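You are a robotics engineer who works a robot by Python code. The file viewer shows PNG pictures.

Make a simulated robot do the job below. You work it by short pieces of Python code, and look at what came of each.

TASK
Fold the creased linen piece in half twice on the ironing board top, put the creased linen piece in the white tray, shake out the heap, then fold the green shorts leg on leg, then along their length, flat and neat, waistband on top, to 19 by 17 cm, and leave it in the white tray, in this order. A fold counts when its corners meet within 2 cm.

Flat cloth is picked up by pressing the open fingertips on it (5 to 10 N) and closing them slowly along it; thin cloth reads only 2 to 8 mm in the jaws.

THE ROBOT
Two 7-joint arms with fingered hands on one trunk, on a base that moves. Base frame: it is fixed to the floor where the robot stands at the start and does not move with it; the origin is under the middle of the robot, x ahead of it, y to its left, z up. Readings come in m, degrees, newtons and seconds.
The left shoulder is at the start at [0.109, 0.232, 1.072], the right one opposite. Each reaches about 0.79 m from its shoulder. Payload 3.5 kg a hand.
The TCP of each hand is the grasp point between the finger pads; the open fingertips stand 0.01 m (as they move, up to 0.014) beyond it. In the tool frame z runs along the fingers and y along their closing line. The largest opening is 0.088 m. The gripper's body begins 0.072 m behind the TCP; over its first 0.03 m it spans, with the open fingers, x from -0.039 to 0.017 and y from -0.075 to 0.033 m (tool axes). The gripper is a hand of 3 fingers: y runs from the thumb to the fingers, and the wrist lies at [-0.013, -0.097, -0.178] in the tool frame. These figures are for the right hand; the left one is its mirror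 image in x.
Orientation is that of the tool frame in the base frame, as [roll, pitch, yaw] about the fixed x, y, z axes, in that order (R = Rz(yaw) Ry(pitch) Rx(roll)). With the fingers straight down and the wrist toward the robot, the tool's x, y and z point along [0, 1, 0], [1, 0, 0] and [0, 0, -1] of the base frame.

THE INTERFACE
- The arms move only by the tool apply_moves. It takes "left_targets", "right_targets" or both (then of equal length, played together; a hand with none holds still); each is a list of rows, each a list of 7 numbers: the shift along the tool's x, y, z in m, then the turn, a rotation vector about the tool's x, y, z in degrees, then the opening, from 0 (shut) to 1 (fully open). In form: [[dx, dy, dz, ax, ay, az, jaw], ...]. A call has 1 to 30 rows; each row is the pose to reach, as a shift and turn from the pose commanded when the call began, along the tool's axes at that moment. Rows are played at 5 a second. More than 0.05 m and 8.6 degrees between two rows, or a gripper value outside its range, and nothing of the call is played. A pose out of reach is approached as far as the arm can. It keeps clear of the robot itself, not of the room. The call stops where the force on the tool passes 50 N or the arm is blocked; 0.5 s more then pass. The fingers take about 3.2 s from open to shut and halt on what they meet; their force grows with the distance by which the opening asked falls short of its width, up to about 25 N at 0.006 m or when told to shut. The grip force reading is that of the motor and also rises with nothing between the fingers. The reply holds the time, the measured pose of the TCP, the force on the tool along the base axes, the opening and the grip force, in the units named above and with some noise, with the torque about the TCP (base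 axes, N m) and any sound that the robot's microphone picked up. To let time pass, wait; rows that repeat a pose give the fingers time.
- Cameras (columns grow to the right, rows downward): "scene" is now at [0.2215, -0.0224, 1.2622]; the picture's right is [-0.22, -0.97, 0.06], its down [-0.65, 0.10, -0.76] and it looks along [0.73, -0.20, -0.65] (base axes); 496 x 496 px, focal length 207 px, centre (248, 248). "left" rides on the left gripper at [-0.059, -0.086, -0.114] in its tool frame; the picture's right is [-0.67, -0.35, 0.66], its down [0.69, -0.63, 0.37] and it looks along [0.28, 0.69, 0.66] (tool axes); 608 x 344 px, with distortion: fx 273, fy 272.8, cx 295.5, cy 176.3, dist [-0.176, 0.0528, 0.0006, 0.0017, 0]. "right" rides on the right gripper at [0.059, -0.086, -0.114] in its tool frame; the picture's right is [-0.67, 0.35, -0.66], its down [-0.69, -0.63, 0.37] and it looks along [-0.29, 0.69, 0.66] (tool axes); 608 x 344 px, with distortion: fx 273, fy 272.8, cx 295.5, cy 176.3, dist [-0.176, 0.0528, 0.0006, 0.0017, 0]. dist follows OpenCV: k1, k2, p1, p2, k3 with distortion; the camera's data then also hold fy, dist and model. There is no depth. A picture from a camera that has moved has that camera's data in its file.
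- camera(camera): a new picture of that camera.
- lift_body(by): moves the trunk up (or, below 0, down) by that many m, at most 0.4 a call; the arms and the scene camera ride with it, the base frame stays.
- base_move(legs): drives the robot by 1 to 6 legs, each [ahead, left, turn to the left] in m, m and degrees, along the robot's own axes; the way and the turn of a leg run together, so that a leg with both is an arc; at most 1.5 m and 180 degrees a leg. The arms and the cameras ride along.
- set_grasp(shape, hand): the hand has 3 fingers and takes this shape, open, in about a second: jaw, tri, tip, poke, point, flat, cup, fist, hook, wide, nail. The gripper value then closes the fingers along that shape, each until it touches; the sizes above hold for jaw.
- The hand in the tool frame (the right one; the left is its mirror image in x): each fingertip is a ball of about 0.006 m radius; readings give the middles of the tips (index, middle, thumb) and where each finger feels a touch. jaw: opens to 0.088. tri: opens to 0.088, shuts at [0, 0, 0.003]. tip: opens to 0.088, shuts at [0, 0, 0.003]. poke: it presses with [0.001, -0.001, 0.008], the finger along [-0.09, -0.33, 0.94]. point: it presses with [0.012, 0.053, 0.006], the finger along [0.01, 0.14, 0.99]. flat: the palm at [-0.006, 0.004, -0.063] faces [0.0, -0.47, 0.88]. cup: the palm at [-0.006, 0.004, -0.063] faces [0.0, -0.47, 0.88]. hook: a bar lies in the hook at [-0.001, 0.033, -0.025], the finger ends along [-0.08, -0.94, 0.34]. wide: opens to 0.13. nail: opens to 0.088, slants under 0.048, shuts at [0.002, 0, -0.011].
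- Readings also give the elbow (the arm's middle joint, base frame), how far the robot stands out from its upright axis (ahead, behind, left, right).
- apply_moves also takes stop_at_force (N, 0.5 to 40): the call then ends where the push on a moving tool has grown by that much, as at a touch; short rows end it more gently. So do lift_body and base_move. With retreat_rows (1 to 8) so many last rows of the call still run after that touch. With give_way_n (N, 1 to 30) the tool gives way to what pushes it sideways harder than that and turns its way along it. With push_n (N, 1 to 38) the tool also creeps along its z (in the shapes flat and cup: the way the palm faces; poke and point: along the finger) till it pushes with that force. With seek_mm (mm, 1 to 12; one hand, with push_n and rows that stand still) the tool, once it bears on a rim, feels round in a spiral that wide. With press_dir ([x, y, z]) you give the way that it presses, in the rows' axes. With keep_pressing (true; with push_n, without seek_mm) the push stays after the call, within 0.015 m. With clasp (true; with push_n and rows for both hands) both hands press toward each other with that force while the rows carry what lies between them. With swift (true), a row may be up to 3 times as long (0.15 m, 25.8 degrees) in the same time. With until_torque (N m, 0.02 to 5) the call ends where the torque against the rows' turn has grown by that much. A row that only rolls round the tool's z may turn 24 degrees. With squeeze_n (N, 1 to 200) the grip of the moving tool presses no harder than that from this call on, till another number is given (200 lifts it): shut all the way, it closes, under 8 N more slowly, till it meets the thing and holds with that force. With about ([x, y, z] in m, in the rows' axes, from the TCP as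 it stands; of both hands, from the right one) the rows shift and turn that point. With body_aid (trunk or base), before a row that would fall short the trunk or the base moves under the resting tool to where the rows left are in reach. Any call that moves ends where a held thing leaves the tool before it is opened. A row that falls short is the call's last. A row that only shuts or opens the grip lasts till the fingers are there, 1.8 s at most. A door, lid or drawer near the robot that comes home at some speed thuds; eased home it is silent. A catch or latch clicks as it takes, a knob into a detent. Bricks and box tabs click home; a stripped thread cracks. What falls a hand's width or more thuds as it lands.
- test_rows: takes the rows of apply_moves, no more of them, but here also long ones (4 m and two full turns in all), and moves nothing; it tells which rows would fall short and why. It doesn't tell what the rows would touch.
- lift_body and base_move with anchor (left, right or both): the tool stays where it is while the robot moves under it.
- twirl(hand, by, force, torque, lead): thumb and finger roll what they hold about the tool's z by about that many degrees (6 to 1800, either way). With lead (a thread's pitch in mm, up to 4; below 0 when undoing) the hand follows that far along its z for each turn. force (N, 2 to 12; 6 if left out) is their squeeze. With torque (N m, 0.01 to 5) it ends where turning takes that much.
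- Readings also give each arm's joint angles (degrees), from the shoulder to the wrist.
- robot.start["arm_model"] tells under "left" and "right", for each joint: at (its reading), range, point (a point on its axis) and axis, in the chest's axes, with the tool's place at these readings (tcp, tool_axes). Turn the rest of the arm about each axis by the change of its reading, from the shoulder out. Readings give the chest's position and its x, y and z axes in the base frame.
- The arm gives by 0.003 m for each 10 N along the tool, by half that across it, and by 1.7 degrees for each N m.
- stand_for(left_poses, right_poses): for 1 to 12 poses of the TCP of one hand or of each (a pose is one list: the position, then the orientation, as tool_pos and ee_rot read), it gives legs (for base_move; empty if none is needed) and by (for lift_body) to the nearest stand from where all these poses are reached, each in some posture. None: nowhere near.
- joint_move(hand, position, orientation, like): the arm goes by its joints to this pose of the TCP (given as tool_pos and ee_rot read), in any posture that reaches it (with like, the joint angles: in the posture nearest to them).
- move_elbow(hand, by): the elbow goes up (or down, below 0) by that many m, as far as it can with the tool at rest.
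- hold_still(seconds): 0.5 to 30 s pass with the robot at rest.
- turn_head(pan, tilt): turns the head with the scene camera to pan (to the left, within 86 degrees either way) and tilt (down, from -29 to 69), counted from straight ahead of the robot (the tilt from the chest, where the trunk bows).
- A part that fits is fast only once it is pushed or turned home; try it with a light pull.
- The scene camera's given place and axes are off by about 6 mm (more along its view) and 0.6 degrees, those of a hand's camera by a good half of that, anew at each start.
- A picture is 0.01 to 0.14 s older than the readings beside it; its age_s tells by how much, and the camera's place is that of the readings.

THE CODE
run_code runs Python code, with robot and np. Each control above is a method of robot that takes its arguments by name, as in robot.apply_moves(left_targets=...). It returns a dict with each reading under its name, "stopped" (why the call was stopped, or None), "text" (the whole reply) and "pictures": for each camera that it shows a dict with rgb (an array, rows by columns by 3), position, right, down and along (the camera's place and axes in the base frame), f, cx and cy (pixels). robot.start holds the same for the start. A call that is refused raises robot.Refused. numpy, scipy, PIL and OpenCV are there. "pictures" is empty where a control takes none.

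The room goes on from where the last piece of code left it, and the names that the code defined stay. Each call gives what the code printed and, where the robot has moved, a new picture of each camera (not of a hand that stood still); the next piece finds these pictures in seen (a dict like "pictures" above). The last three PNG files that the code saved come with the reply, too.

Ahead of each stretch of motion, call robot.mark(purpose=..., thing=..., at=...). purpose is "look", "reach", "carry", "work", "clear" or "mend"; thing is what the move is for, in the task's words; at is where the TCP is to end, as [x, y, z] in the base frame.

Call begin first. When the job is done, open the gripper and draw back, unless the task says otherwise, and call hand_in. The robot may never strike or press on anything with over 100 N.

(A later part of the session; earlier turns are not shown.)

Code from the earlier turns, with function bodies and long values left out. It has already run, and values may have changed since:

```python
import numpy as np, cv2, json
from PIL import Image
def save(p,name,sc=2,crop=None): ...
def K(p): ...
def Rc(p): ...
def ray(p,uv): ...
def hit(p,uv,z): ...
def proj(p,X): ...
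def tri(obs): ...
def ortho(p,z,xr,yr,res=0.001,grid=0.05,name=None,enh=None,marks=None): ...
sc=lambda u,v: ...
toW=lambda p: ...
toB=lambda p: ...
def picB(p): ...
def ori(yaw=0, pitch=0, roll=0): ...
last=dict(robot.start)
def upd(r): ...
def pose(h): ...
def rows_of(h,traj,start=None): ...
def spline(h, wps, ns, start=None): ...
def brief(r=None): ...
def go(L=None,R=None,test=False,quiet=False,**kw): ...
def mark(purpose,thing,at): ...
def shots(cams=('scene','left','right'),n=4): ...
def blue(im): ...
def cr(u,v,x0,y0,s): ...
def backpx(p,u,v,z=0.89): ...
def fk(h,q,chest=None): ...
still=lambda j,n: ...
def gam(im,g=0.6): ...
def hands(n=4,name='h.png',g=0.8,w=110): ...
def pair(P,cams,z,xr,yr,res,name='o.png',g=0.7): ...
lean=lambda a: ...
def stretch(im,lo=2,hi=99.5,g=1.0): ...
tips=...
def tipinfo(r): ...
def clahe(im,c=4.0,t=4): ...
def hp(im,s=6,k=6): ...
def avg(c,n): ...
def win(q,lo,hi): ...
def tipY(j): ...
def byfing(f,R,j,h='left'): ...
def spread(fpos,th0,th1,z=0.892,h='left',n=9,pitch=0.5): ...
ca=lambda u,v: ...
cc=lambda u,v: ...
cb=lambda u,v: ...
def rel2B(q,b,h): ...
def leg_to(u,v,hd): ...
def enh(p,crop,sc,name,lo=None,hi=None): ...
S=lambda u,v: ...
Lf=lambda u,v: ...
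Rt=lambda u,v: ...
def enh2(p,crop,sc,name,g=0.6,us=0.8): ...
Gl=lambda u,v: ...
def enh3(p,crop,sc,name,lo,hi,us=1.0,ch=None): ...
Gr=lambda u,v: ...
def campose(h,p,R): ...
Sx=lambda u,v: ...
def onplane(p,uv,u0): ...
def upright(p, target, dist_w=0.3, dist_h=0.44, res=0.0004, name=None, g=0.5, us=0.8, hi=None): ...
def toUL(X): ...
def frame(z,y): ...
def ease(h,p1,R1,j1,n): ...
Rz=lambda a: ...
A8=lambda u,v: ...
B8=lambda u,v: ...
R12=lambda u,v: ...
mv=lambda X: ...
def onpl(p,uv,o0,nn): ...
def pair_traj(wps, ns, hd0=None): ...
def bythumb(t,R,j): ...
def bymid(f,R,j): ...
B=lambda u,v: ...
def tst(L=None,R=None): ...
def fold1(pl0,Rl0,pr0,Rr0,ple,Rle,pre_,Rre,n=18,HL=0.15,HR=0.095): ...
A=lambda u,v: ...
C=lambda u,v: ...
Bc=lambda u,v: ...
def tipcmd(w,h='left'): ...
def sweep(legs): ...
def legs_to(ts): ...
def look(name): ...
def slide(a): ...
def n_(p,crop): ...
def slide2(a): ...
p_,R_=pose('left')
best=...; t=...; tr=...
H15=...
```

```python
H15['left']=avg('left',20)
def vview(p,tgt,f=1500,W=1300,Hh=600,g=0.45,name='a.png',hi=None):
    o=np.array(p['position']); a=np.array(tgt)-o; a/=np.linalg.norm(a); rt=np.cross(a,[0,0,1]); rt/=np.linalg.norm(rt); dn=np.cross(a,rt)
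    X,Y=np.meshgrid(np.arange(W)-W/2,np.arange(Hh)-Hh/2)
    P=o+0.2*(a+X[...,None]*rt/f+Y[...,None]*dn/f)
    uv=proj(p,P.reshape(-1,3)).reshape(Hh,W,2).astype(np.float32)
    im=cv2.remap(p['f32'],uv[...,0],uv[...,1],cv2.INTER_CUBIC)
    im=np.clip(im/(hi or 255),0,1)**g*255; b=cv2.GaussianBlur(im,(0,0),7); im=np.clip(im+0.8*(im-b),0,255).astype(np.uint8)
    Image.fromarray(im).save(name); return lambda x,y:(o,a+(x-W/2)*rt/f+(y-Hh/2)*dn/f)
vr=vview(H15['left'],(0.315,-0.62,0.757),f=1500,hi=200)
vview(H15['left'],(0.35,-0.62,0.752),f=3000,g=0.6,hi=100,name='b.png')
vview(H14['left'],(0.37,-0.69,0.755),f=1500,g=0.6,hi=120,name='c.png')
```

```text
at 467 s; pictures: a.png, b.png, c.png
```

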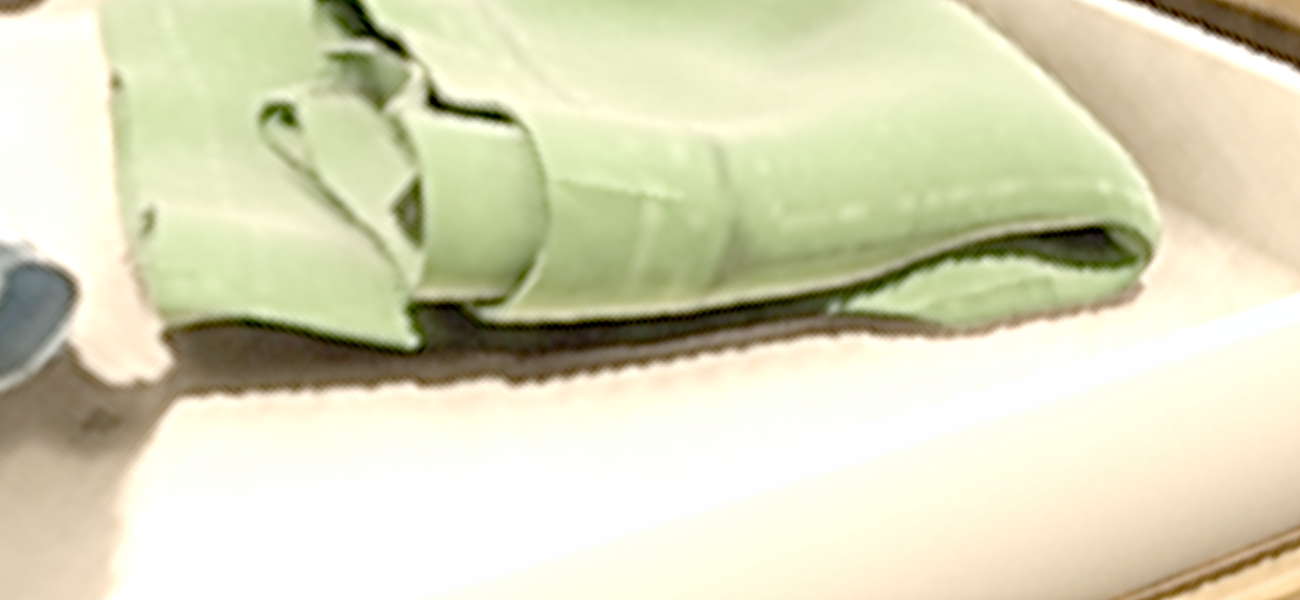

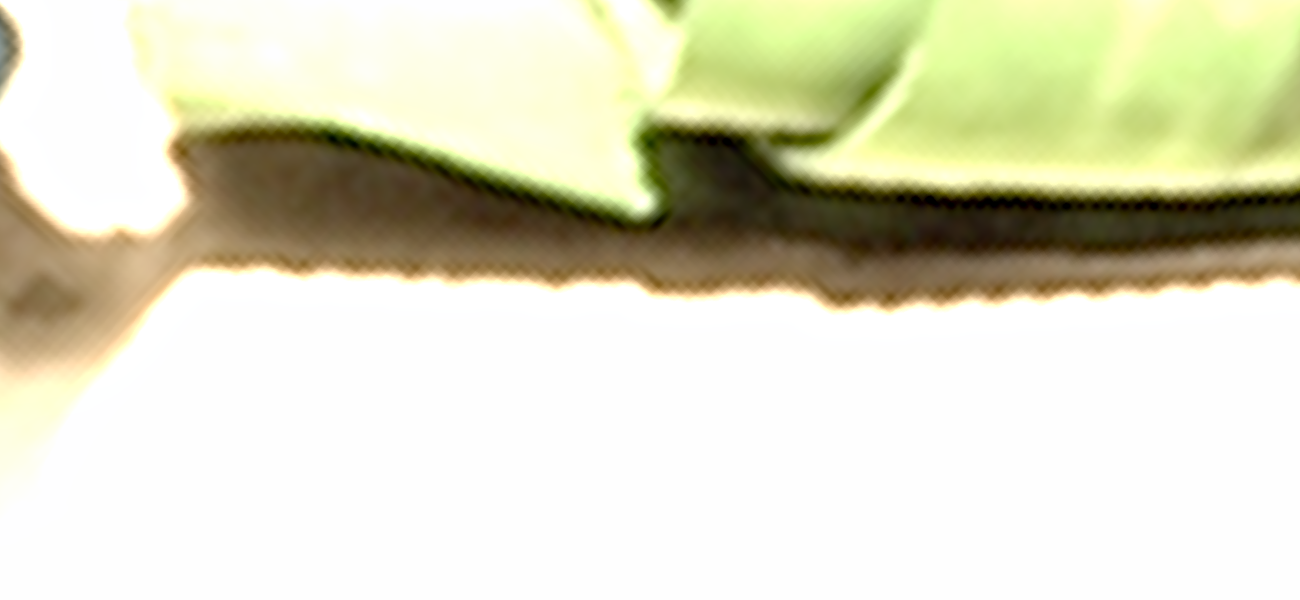

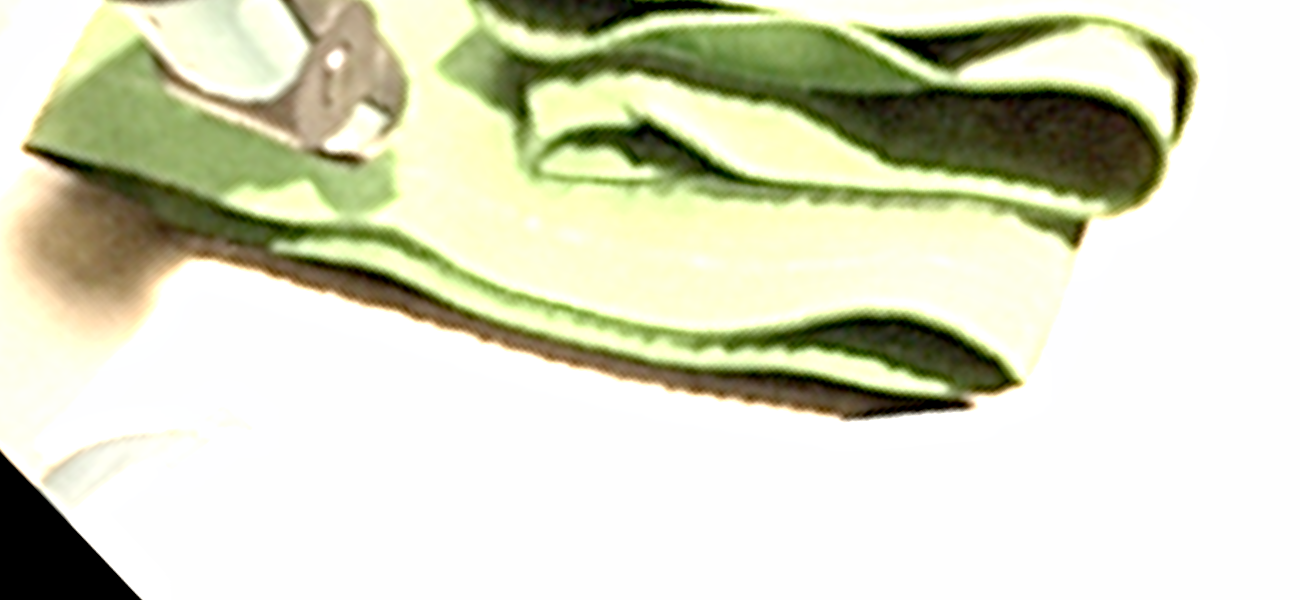

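```python
Rg=ori(-203,8,0)
wA=bythumb((0.384,-0.750,0.79),Rg,0.32)
tr=spline('left',[((0.395,-0.655,0.84),ori(-148,20,0),0.3),((0.375,-0.725,0.83),ori(-190,10,0),0.32),wA],[7,6,4])
t=tst(tr); print(t,np.round(wA[0],3))
if 'every row' in t:
    mark('mend','green shorts',wA[0])
    r=go(tr); print(np.round(tips('left'),4))
    look('H16')
    enh2(H16['left'],(200,60,560,344),3,'l.png',0.5,1.0)
```

```text
every row is in reach |  [ 0.366 -0.742  0.795]
t 471.2 stopped stopped in row 17 (left hand): the arm was blocked (hand on something outside); the commanded pose is now the measured one
left [ 0.3667 -0.7417  0.804 ] ypr [ 1.596e+02  8.900e+00 -1.000e-01] F [ 1.2 -0.4 -0.9] gap 0.0283 gf 0.0 elb [ 0.464 -0.518  1.043] q [61.4, 31.3, -35.2, 30.1, 135.7, -115.9, -72.9]
right [-0.0797 -0.6468  0.9509] ypr [-60.2  -0.3  -0.1] F [-1.3 -1.  -0.7] gap 0.0399 gf 0.1 elb [-0.353 -0.42   1.254] q [95.9, 85.0, -102.9, 129.2, 68.1, -42.9, 65.0]
[[ 0.3498 -0.7303  0.8041]
 [ 0.344  -0.7432  0.8043]
 [ 0.3853 -0.7486  0.7979]]
at 471 s; pictures: scene, left, o.png, s.png, l.png
```

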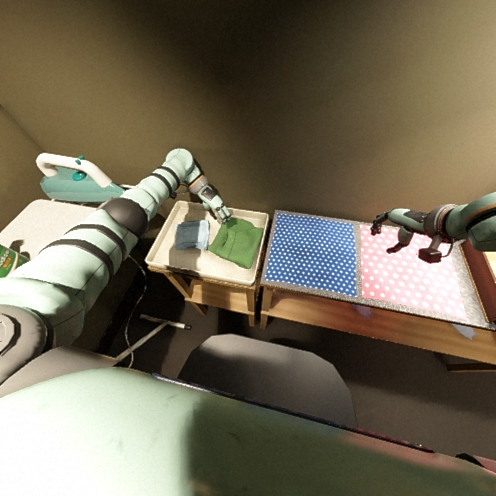

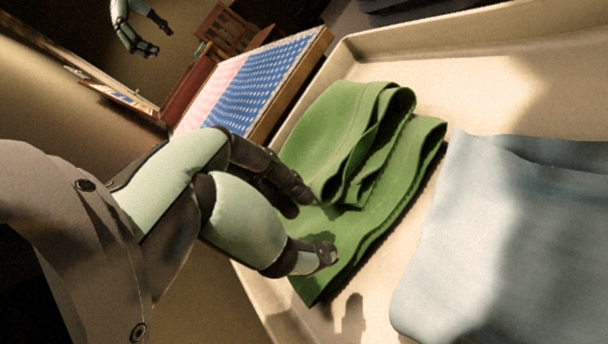

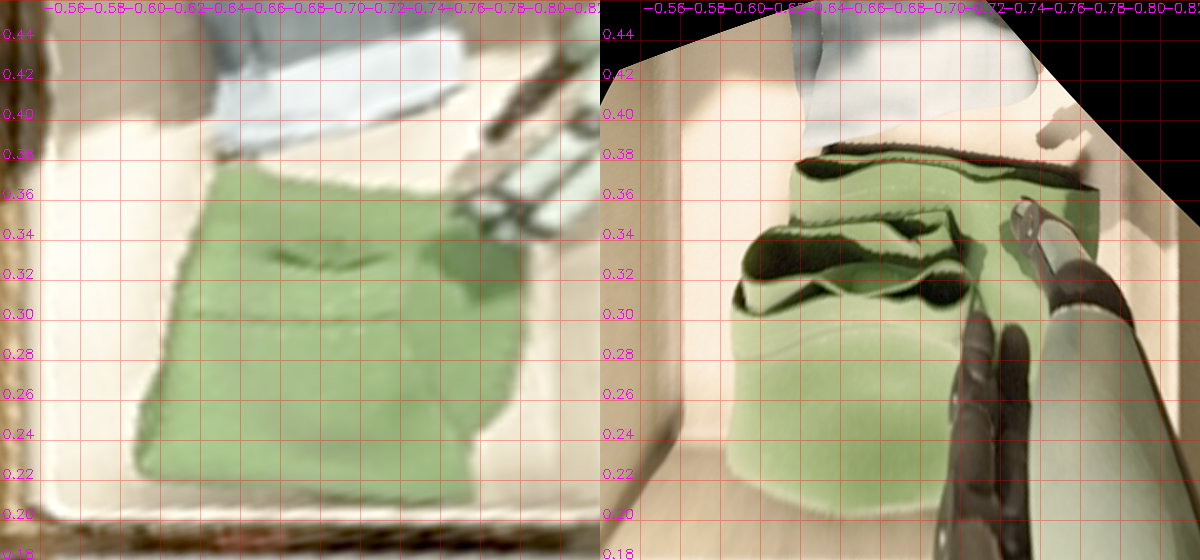

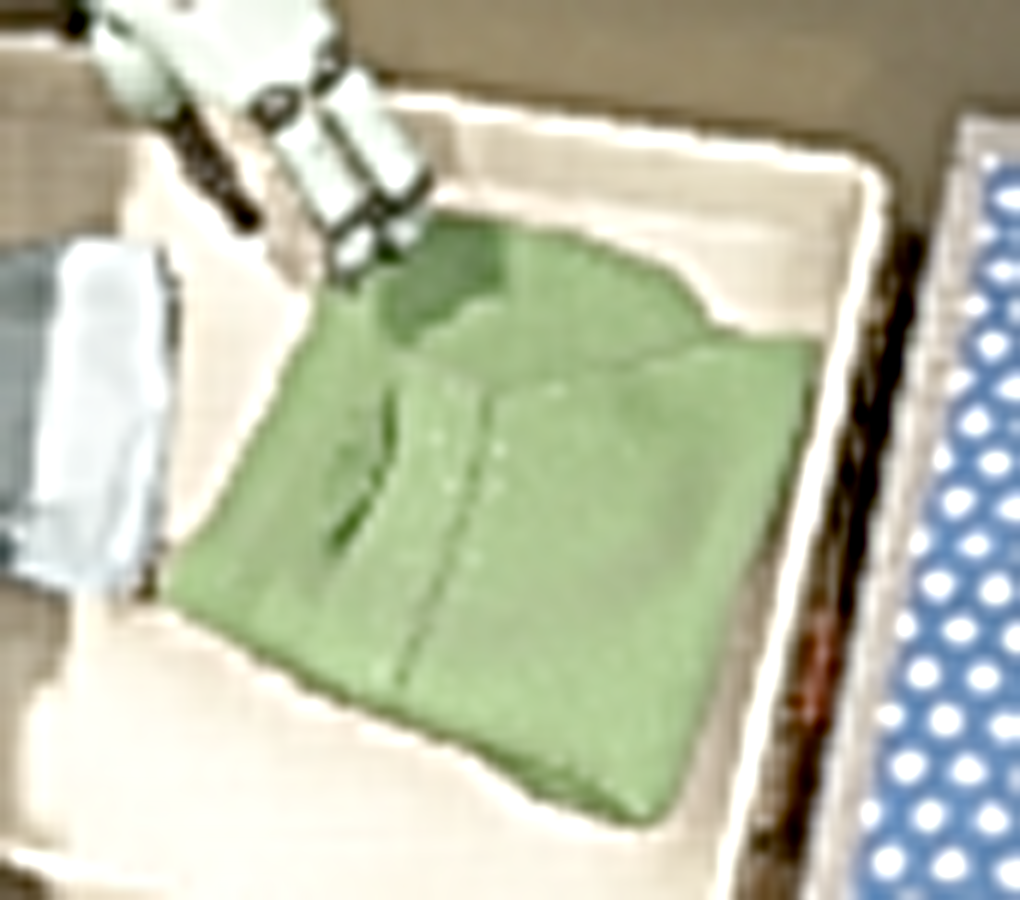

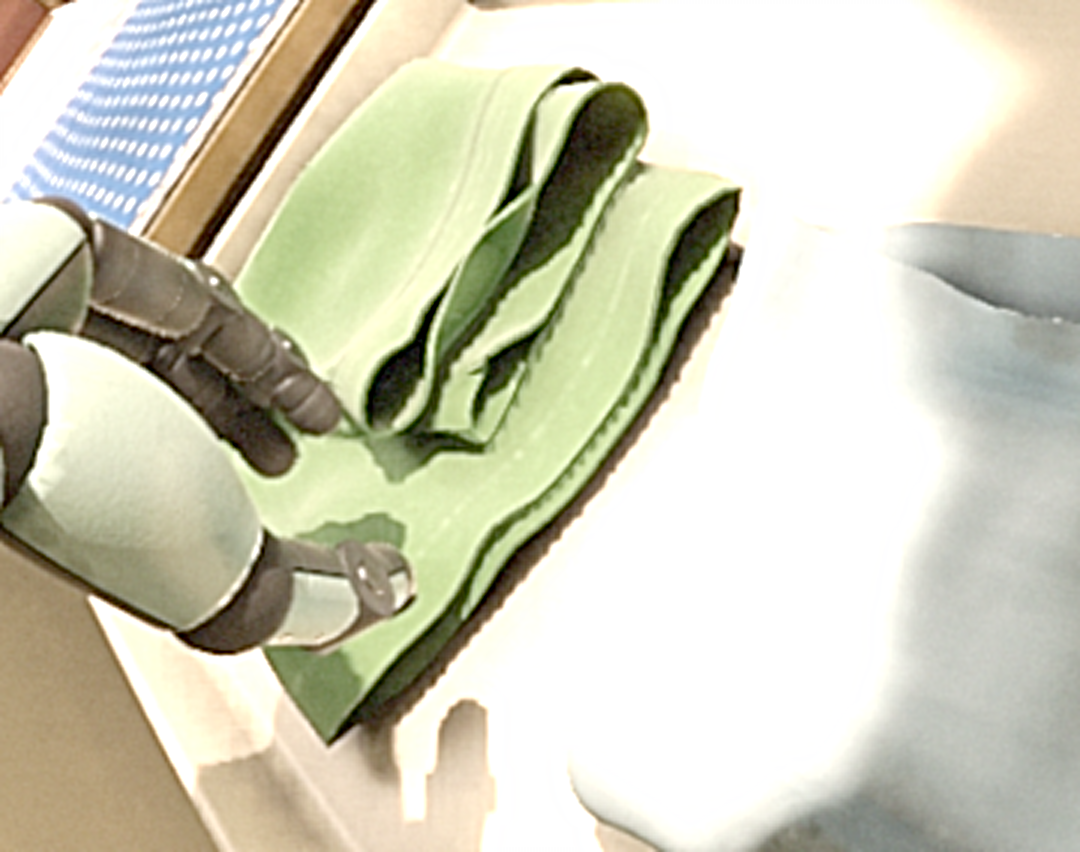

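```python
print(last['text'])
save(gam(H16['scene']['rgb']),'s.png',6,(100,120,280,280))
save(gam(H12['scene']['rgb']),'s2.png',6,(100,120,280,280))
p_,R_=pose('left'); print(p_+R_@np.array([0.013,-0.097,-0.178]))
```

```text
t: 471.2
left_tool_pos: [0.5297, -0.6356, 0.804]
left_ee_rot: [171.1, 0.1, -96.9]
left_force: [1.3, -0.1, -0.9]
left_torque: [-0.11, 0.07, 0.09]
left_finger_gap: 0.0283
left_finger_force: 0.0
left_shape: jaw
left_fingertips: [[-0.0048, 0.0196, 0.003], [0.0093, 0.0205, 0.0029], [0.0, -0.0206, 0.0029]]
left_joint angles: [61.4, 31.3, -35.2, 30.1, 135.7, -115.9, -72.9]
left_elbow: [0.572, -0.395, 1.043]
right_tool_pos: [0.0735, -0.6475, 0.9509]
right_ee_rot: [-179.7, 0.1, 43.3]
right_force: [-1.0, -1.3, -0.7]
right_torque: [0.17, -0.17, 0.11]
right_finger_gap: 0.0399
right_finger_force: 0.1
right_shape: jaw
right_fingertips: [[0.0047, 0.0258, 0.0033], [-0.009, 0.026, 0.0026], [0.0006, -0.0263, 0.0018]]
right_joint angles: [95.9, 85.0, -102.9, 129.2, 68.1, -42.9, 65.0]
right_elbow: [-0.245, -0.491, 1.254]
left joints allow a turn about the tool's z of: [0.0, -230.0]
the left wrist leant on something, up to 35 N
trunk travel left (down, up): [-0.245, 0.209]
robot x, y, heading: [0.1768, -0.1665, -75.9]
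stands out: [0.66, 0.26, 0.41, 0.56]
chest position: [0.1776, -0.1714, 1.169]
chest axes: [[0.2412, -0.9631, -0.119], [0.97, 0.2429, 0.0004], [0.0285, -0.1156, 0.9929]]
head pan, tilt: [12.0, 52.0]
stops so far: 1
stopped in row 17 (left hand): the arm was blocked (hand on something outside); the commanded pose is now the measured one
[ 0.47769019 -0.79714563  0.96482701]
at 471 s; pictures: s.png, s2.png
```

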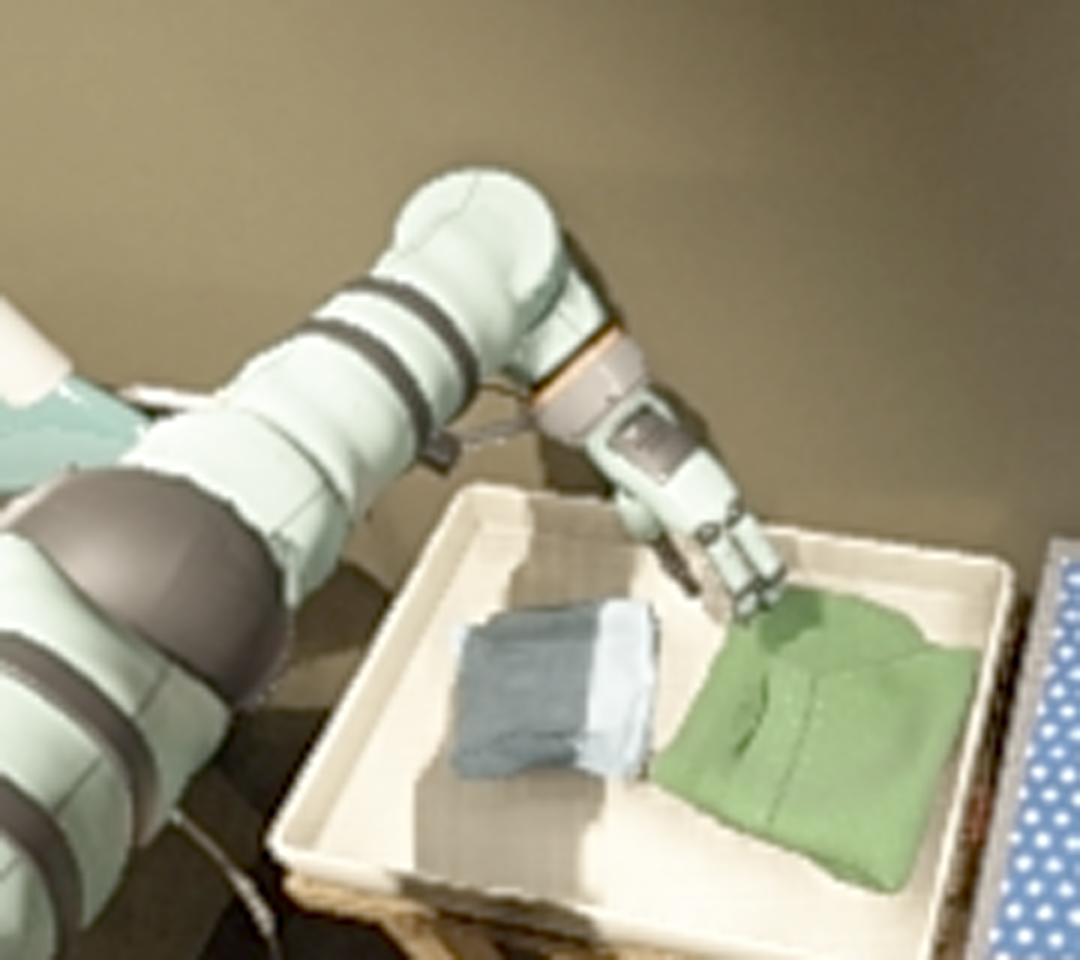

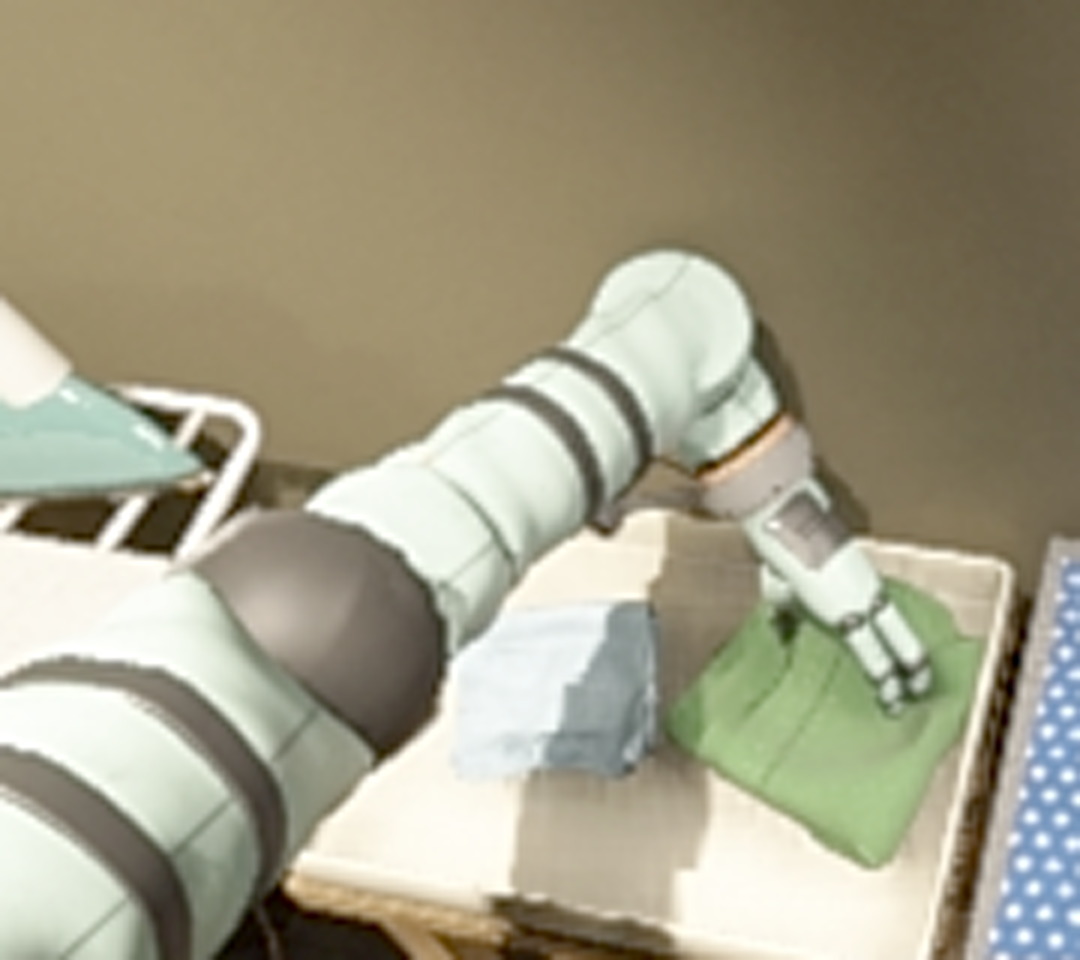

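```python
def wrist(w): return w[0]+w[1]@np.array([0.013,-0.097,-0.178])
Rg=ori(-188,9,6)
tr=spline('left',[bythumb((0.383,-0.745,0.790),ori(-190,9,5),0.3),bythumb((0.382,-0.749,0.768),Rg,0.3)],[3,3])+[bythumb((0.382,-0.749,z),Rg,0.3) for z in [0.762,0.758,0.7555,0.754]]
print(np.round([wrist(w)[1] for w in tr],3)); t=tst(tr); print(t)
if 'every row' in t:
    mark('mend','green shorts',tr[-1][0])
    r=go(tr,stop_at_force=6); print(np.round(tips('left'),4)); print([l for l in r['text'].split('\n') if 'touch' in l or 'leant' in l])
    H17={c:avg(c,5) for c in ['left']}
    enh2(H17['left'],(200,60,560,344),3,'l.png',0.5,1.0)
```

```text
[-0.785 -0.773 -0.76  -0.759 -0.758 -0.758 -0.758 -0.758 -0.758 -0.758]
every row is in reach | 
t 474.0 stopped None
left [ 0.3636 -0.7457  0.7596] ypr [171.8   9.    5.7] F [ 1.3 -2.6 -1.4] gap 0.0271 gf 0.1 elb [ 0.493 -0.479  1.002] q [49.8, 33.7, -30.7, 43.5, 125.3, -94.1, -76.0]
right [-0.0795 -0.6471  0.9509] ypr [-60.3  -0.3  -0.1] F [-1.  -1.1 -1. ] gap 0.0399 gf 0.0 elb [-0.353 -0.42   1.254] q [96.0, 85.1, -102.9, 129.3, 68.0, -42.9, 65.1]
[[ 0.345  -0.7386  0.7593]
 [ 0.343  -0.752   0.7608]
 [ 0.3822 -0.7486  0.754 ]]
['the left wrist leant on something, up to 5 N']
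at 474 s; pictures: scene, left, l.png
```

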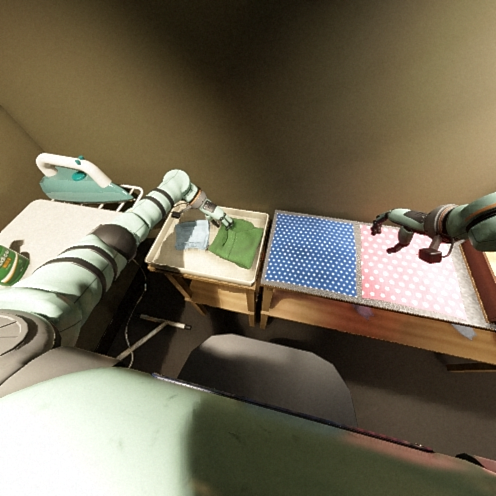

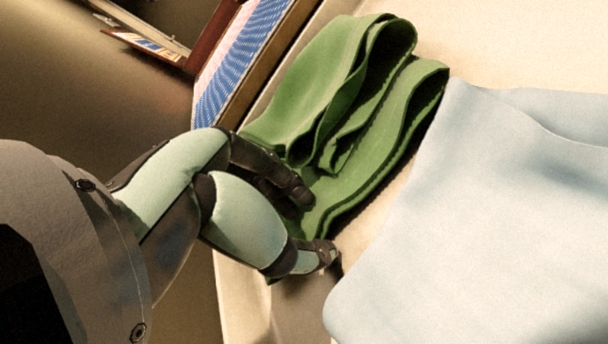

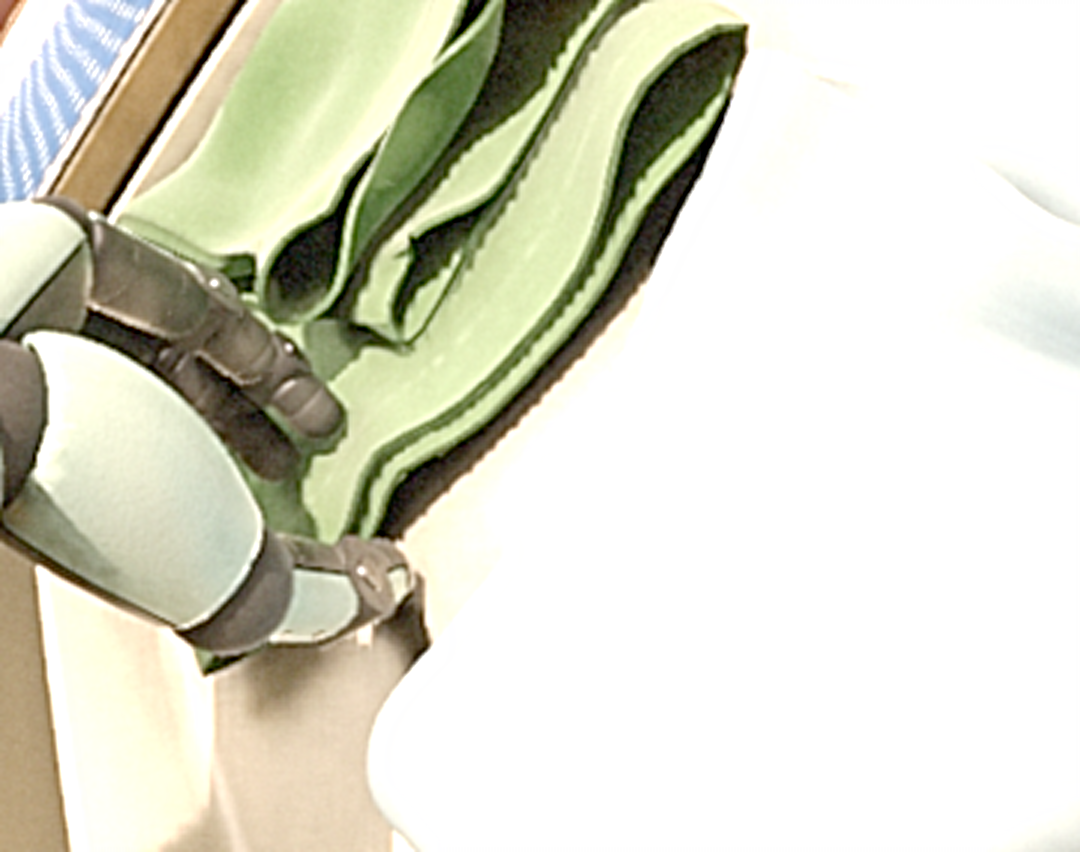

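```python
tr=[]
for s in np.linspace(1/7,1,7):
    j=0.3-0.27*s; pit=np.degrees(np.arcsin(min(0.35,0.0052/(2*tipY(j)))))
    pit=min(pit,14)
    tr.append(bythumb((0.382-0.024*s,-0.749+0.010*min(1,2*s),0.7533),ori(-188,pit,3),j))
tr+= [(tr[-1][0],tr[-1][1],0)]*2
print(tst(tr),np.round(wrist(tr[-1]),3))
mark('mend','green shorts',tr[-1][0])
r=go(tr,squeeze_n=7); print(np.round(tips('left'),4))
p_,R_=pose('left')
tr=spline('left',[(p_+[-0.002,0,0.015],ori(-188,14,3),0),(p_+[-0.014,0.002,0.045],ori(-188,16,3),0)],[3,4])
print(tst(tr),np.round(wrist(tr[-1]),3))
r=go(tr)
H18={c:avg(c,8) for c in ['left','scene']}
enh2(H18['left'],(200,60,560,344),3,'l.png',0.45,1.0)
enh2(H18['scene'],(195,200,280,275),12,'s.png',0.55,1.0)
```

```text
every row is in reach |  [ 0.487 -0.761  0.907]
t 476.3 stopped None
left [ 0.3512 -0.7386  0.7576] ypr [172.2  14.2   3.5] F [ 1.3 -1.1 -0.7] gap 0.0124 gf 7.3 elb [ 0.481 -0.484  1.   ] q [50.6, 31.3, -29.1, 38.2, 129.8, -98.0, -76.7]
right [-0.0796 -0.6471  0.9508] ypr [-60.3  -0.3  -0.1] F [-0.9 -1.1 -1. ] gap 0.0399 gf 0.0 elb [-0.353 -0.42   1.254] q [95.9, 85.1, -102.9, 129.3, 68.0, -42.9, 65.1]
[[ 0.3439 -0.7329  0.7579]
 [ 0.339  -0.7462  0.7577]
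 [ 0.3571 -0.7386  0.7563]]
every row is in reach |  [ 0.478 -0.76   0.947]
t 478.1 stopped None
left [ 0.337  -0.736   0.8029] ypr [172.   16.2   2.6] F [ 1.8  0.9 -0.7] gap 0.0097 gf 6.8 elb [ 0.5   -0.476  1.004] q [49.2, 35.0, -28.7, 50.5, 132.8, -99.7, -66.1]
right [-0.0796 -0.6472  0.9508] ypr [-60.3  -0.3  -0.1] F [-0.6 -1.1 -0.6] gap 0.0399 gf 0.0 elb [-0.353 -0.42   1.254] q [96.0, 85.1, -102.9, 129.3, 68.0, -42.9, 65.1]
at 478 s; pictures: scene, left, l.png, s.png
```

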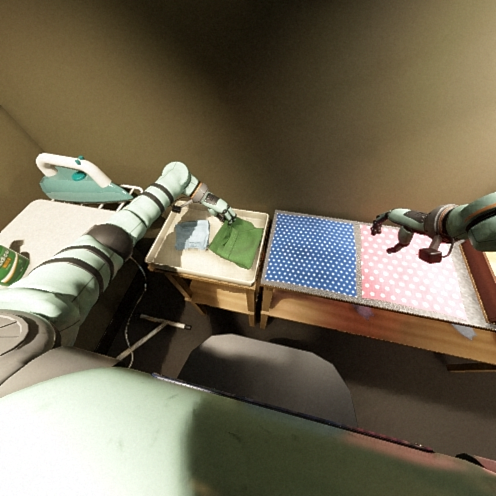

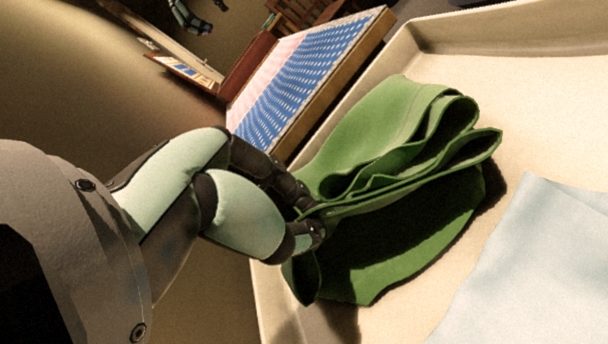

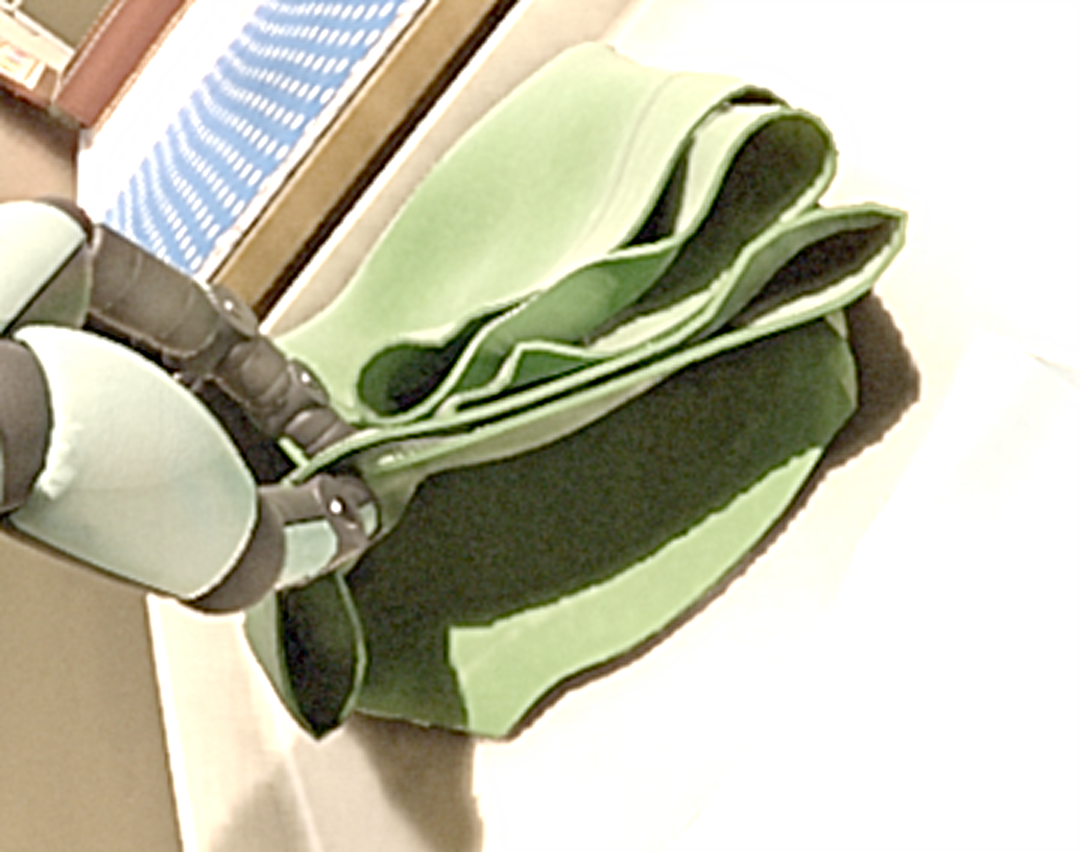

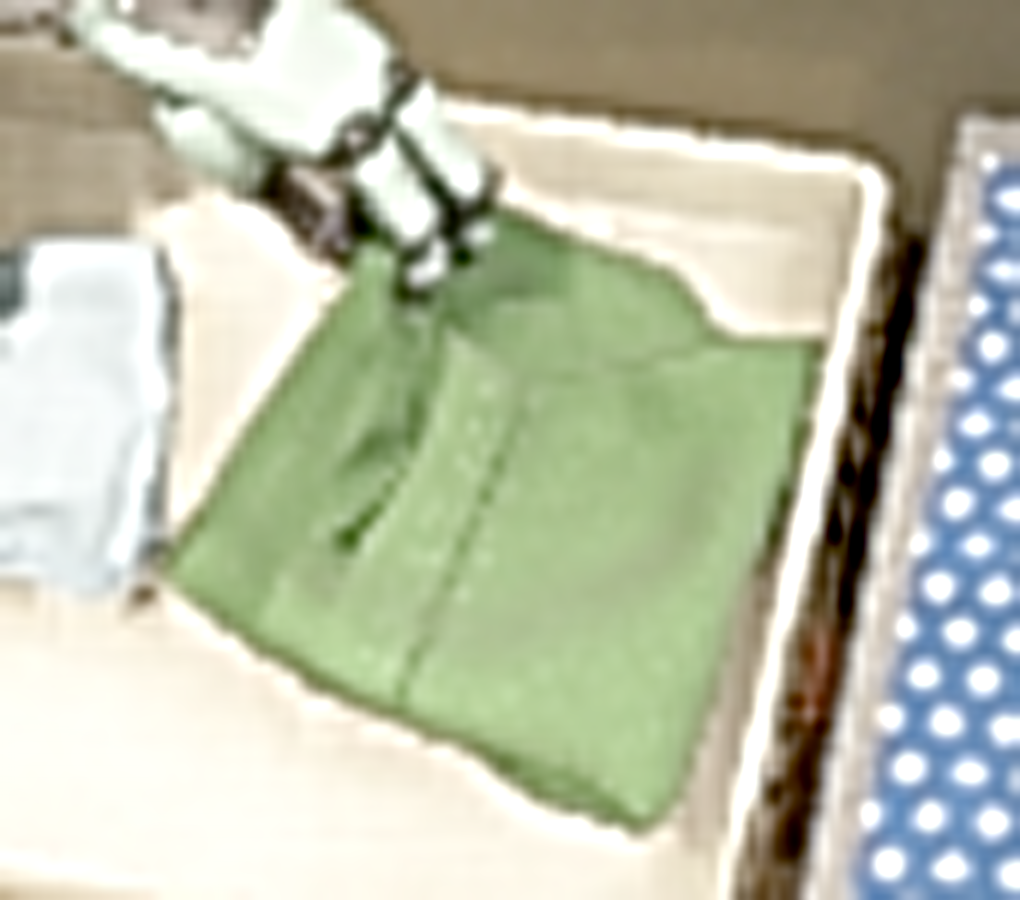

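```python
H18['left']=avg('left',16)
ortho(H18['left'],0.754,(0.26,0.42),(-0.81,-0.58),res=0.00022,grid=0.01,enh=lambda im:(np.clip(im/150.,0,1)**0.5*255).astype(np.uint8),name='o.png')
vview(H18['left'],(0.345,-0.69,0.76),f=1100,g=0.5,hi=130,name='c.png',Hh=800)
```

```text
at 478 s; pictures: o.png, c.png
```

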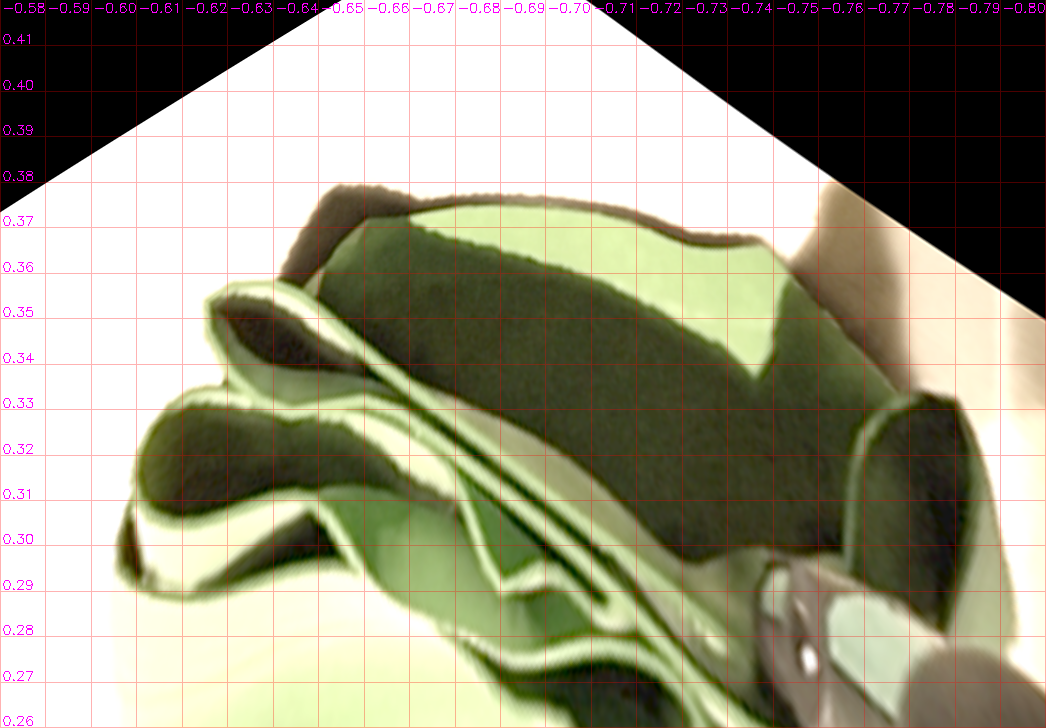

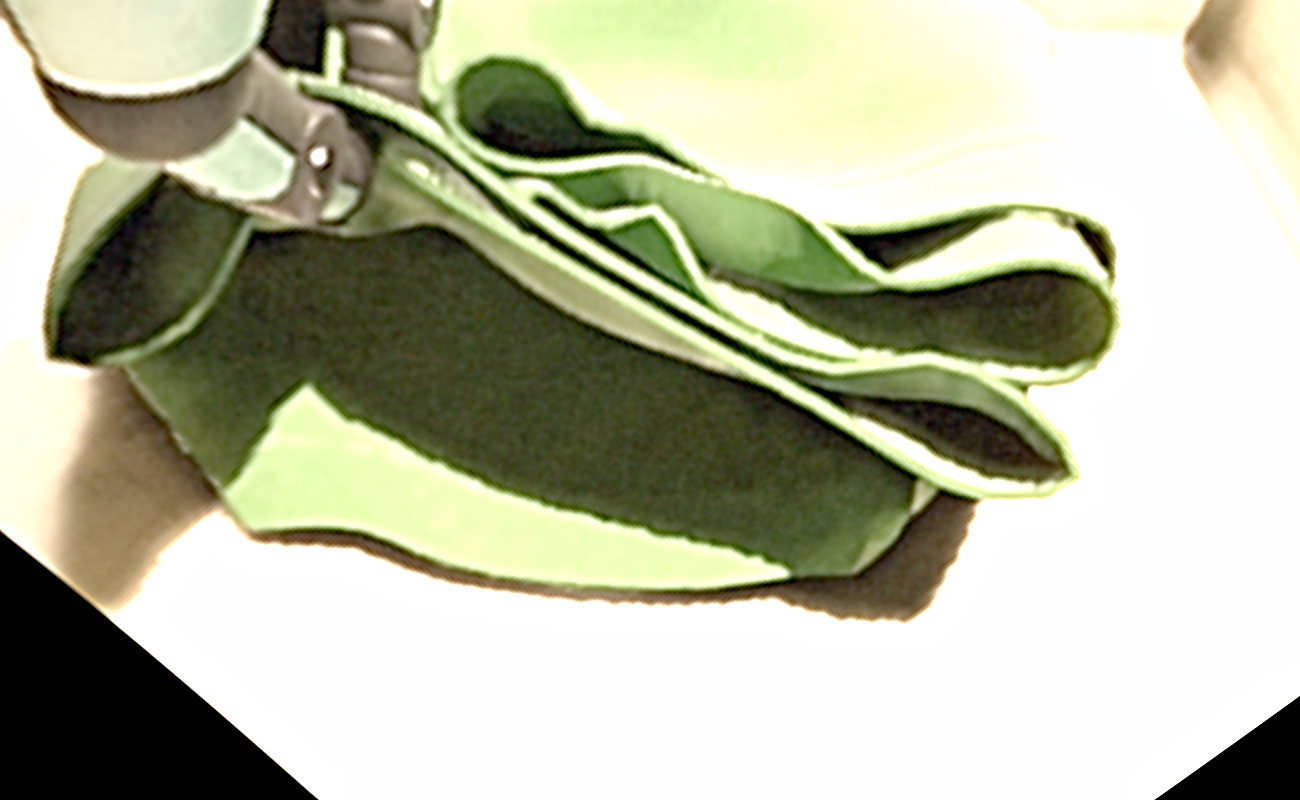

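```python
tr=spline('left',[((0.349,-0.741,0.782),ori(-188,14,3),0),((0.354,-0.743,0.767),ori(-188,12,3),0)],[3,3])
mark('mend','green shorts',(0.362,-0.73,0.758))
r=go(tr); T=np.array(tips('left')); print(np.round(T,4)); f0=T[:2].mean(0)
tr=[byfing(f0+[-0.002*s,0,0.003*s],ori(-188,12-2*s,3),0.05+0.33*s) for s in np.linspace(1/7,1,7)]
tr+=[bythumb((0.387,-0.738,0.764),ori(-186,10,2),0.38),bythumb((0.386,-0.731,0.760),ori(-185,8,1),0.38),bythumb((0.385,-0.729,0.7555),ori(-185,6,1),0.38),bythumb((0.385,-0.729,0.7528),ori(-185,5.5,1),0.38)]
print(tst(tr),np.round([wrist(w)[1] for w in tr],3))
r=go(tr); print(np.round(tips('left'),4)); print([l for l in r['text'].split('\n') if 'touch' in l or 'leant' in l])
H19={c:avg(c,6) for c in ['left']}
enh2(H19['left'],(200,20,560,344),3,'l.png',0.45,1.0)
```

```text
t 480.0 stopped None
left [ 0.3539 -0.744   0.7664] ypr [172.1  11.5   3.3] F [ 1.2 -0.3  0.1] gap 0.0097 gf 6.7 elb [ 0.484 -0.485  1.005] q [51.2, 32.2, -29.5, 40.7, 127.4, -97.9, -73.7]
right [-0.0796 -0.6471  0.9509] ypr [-60.3  -0.3  -0.1] F [-0.5 -1.  -0.7] gap 0.0399 gf 0.1 elb [-0.353 -0.42   1.254] q [96.0, 85.1, -102.9, 129.3, 68.0, -42.9, 65.1]
[[ 0.3466 -0.7383  0.7663]
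 [ 0.344  -0.752   0.7655]
 [ 0.3589 -0.7433  0.7643]]
every row is in reach |  [-0.766 -0.767 -0.767 -0.767 -0.767 -0.767 -0.767 -0.756 -0.749 -0.747
 -0.747]
t 482.6 stopped None
left [ 0.3627 -0.7266  0.7585] ypr [174.7   6.    0.9] F [ 1.5 -0.2  1.3] gap 0.0327 gf 0.0 elb [ 0.505 -0.467  0.996] q [46.9, 35.7, -31.8, 52.0, 122.1, -93.7, -65.7]
right [-0.0795 -0.6472  0.9508] ypr [-60.2  -0.3  -0.1] F [ 0.5 -0.   0. ] gap 0.0399 gf 0.0 elb [-0.353 -0.42   1.254] q [95.9, 85.1, -102.9, 129.3, 68.0, -42.9, 65.1]
[[ 0.3395 -0.7192  0.7579]
 [ 0.3405 -0.7336  0.7578]
 [ 0.3847 -0.7284  0.7538]]
[]
at 483 s; pictures: scene, left, l.png
```

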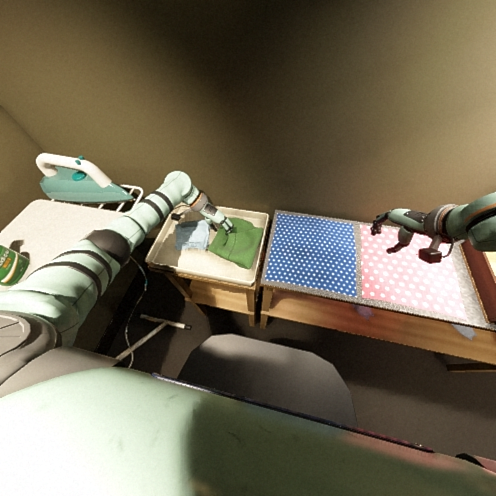

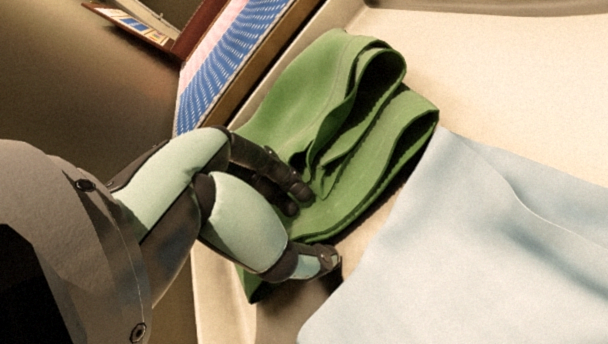

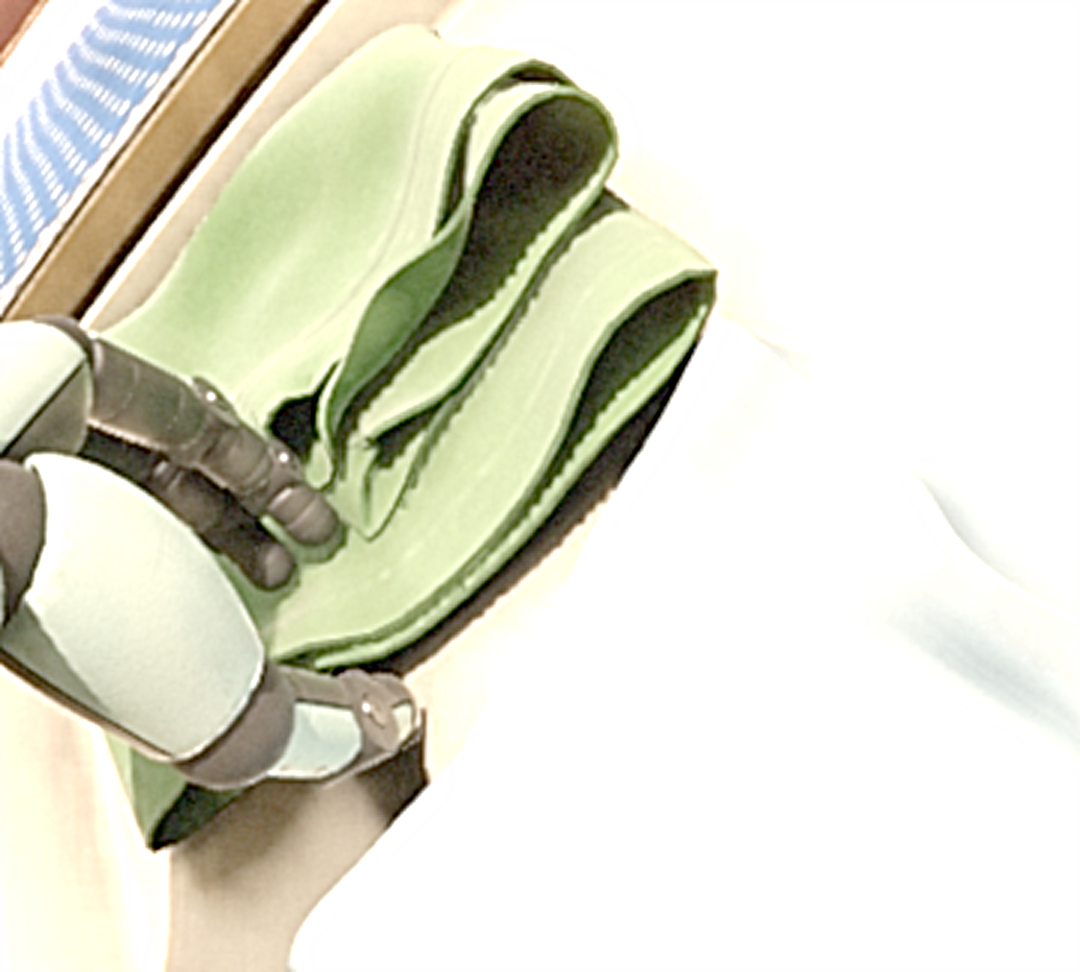

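```python
tr=[]
for s in np.linspace(1/9,1,9):
    j=0.38-0.33*s; pit=min(np.degrees(np.arcsin(min(0.35,0.0040/(2*tipY(j))))),13)
    tr.append(bythumb((0.385-0.0295*s,-0.729+0.002*s,0.7519),ori(-185,pit,1),j))
tr+= [(tr[-1][0]+[0,0,0.0007],tr[-1][1],0)]*2
print(tst(tr),np.round(wrist(tr[-1]),3))
mark('mend','green shorts',tr[-1][0])
r=go(tr,squeeze_n=9); print(np.round(tips('left'),4))
p_,R_=pose('left')
tr=spline('left',[(p_+[-0.002,0,0.016],ori(-185,13,1),0),(p_+[-0.016,0.002,0.055],ori(-185,16,0),0)],[3,5])
print(tst(tr),np.round(wrist(tr[-1]),3))
mark('mend','green shorts',tr[-1][0])
r=go(tr)
H20={c:avg(c,8) for c in ['left','scene']}
enh2(H20['left'],(200,60,560,344),3,'l.png',0.45,1.0)
enh2(H20['scene'],(195,200,280,275),12,'s.png',0.55,1.0)
```

```text
every row is in reach |  [ 0.481 -0.748  0.909]
t 485.5 stopped None
left [ 0.3476 -0.7266  0.7571] ypr [175.2  12.8   1.2] F [ 2.3 -0.3  1.1] gap 0.0083 gf 8.4 elb [ 0.495 -0.469  0.993] q [47.1, 33.6, -30.7, 46.9, 128.0, -94.2, -70.4]
right [-0.0795 -0.6469  0.9509] ypr [-60.3  -0.3  -0.1] F [-0.2 -0.3  0.7] gap 0.0399 gf 0.0 elb [-0.353 -0.42   1.255] q [95.9, 85.0, -102.9, 129.2, 67.9, -42.9, 65.1]
[[ 0.3391 -0.7212  0.756 ]
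 [ 0.3369 -0.7351  0.7565]
 [ 0.3543 -0.7261  0.7546]]
every row is in reach |  [ 0.472 -0.75   0.956]
t 487.6 stopped None
left [ 0.3322 -0.7238  0.8112] ypr [175.   15.7   0. ] F [-0.7 -1.5 -1.6] gap 0.0083 gf 9.2 elb [ 0.514 -0.465  1.002] q [46.9, 37.6, -30.1, 58.1, 132.6, -96.7, -59.9]
right [-0.0796 -0.6472  0.9509] ypr [-60.3  -0.3  -0.1] F [-0.3 -0.2  0.7] gap 0.0399 gf 0.2 elb [-0.353 -0.42   1.255] q [95.9, 85.0, -102.9, 129.2, 67.9, -42.9, 65.1]
at 488 s; pictures: scene, left, l.png, s.png
```

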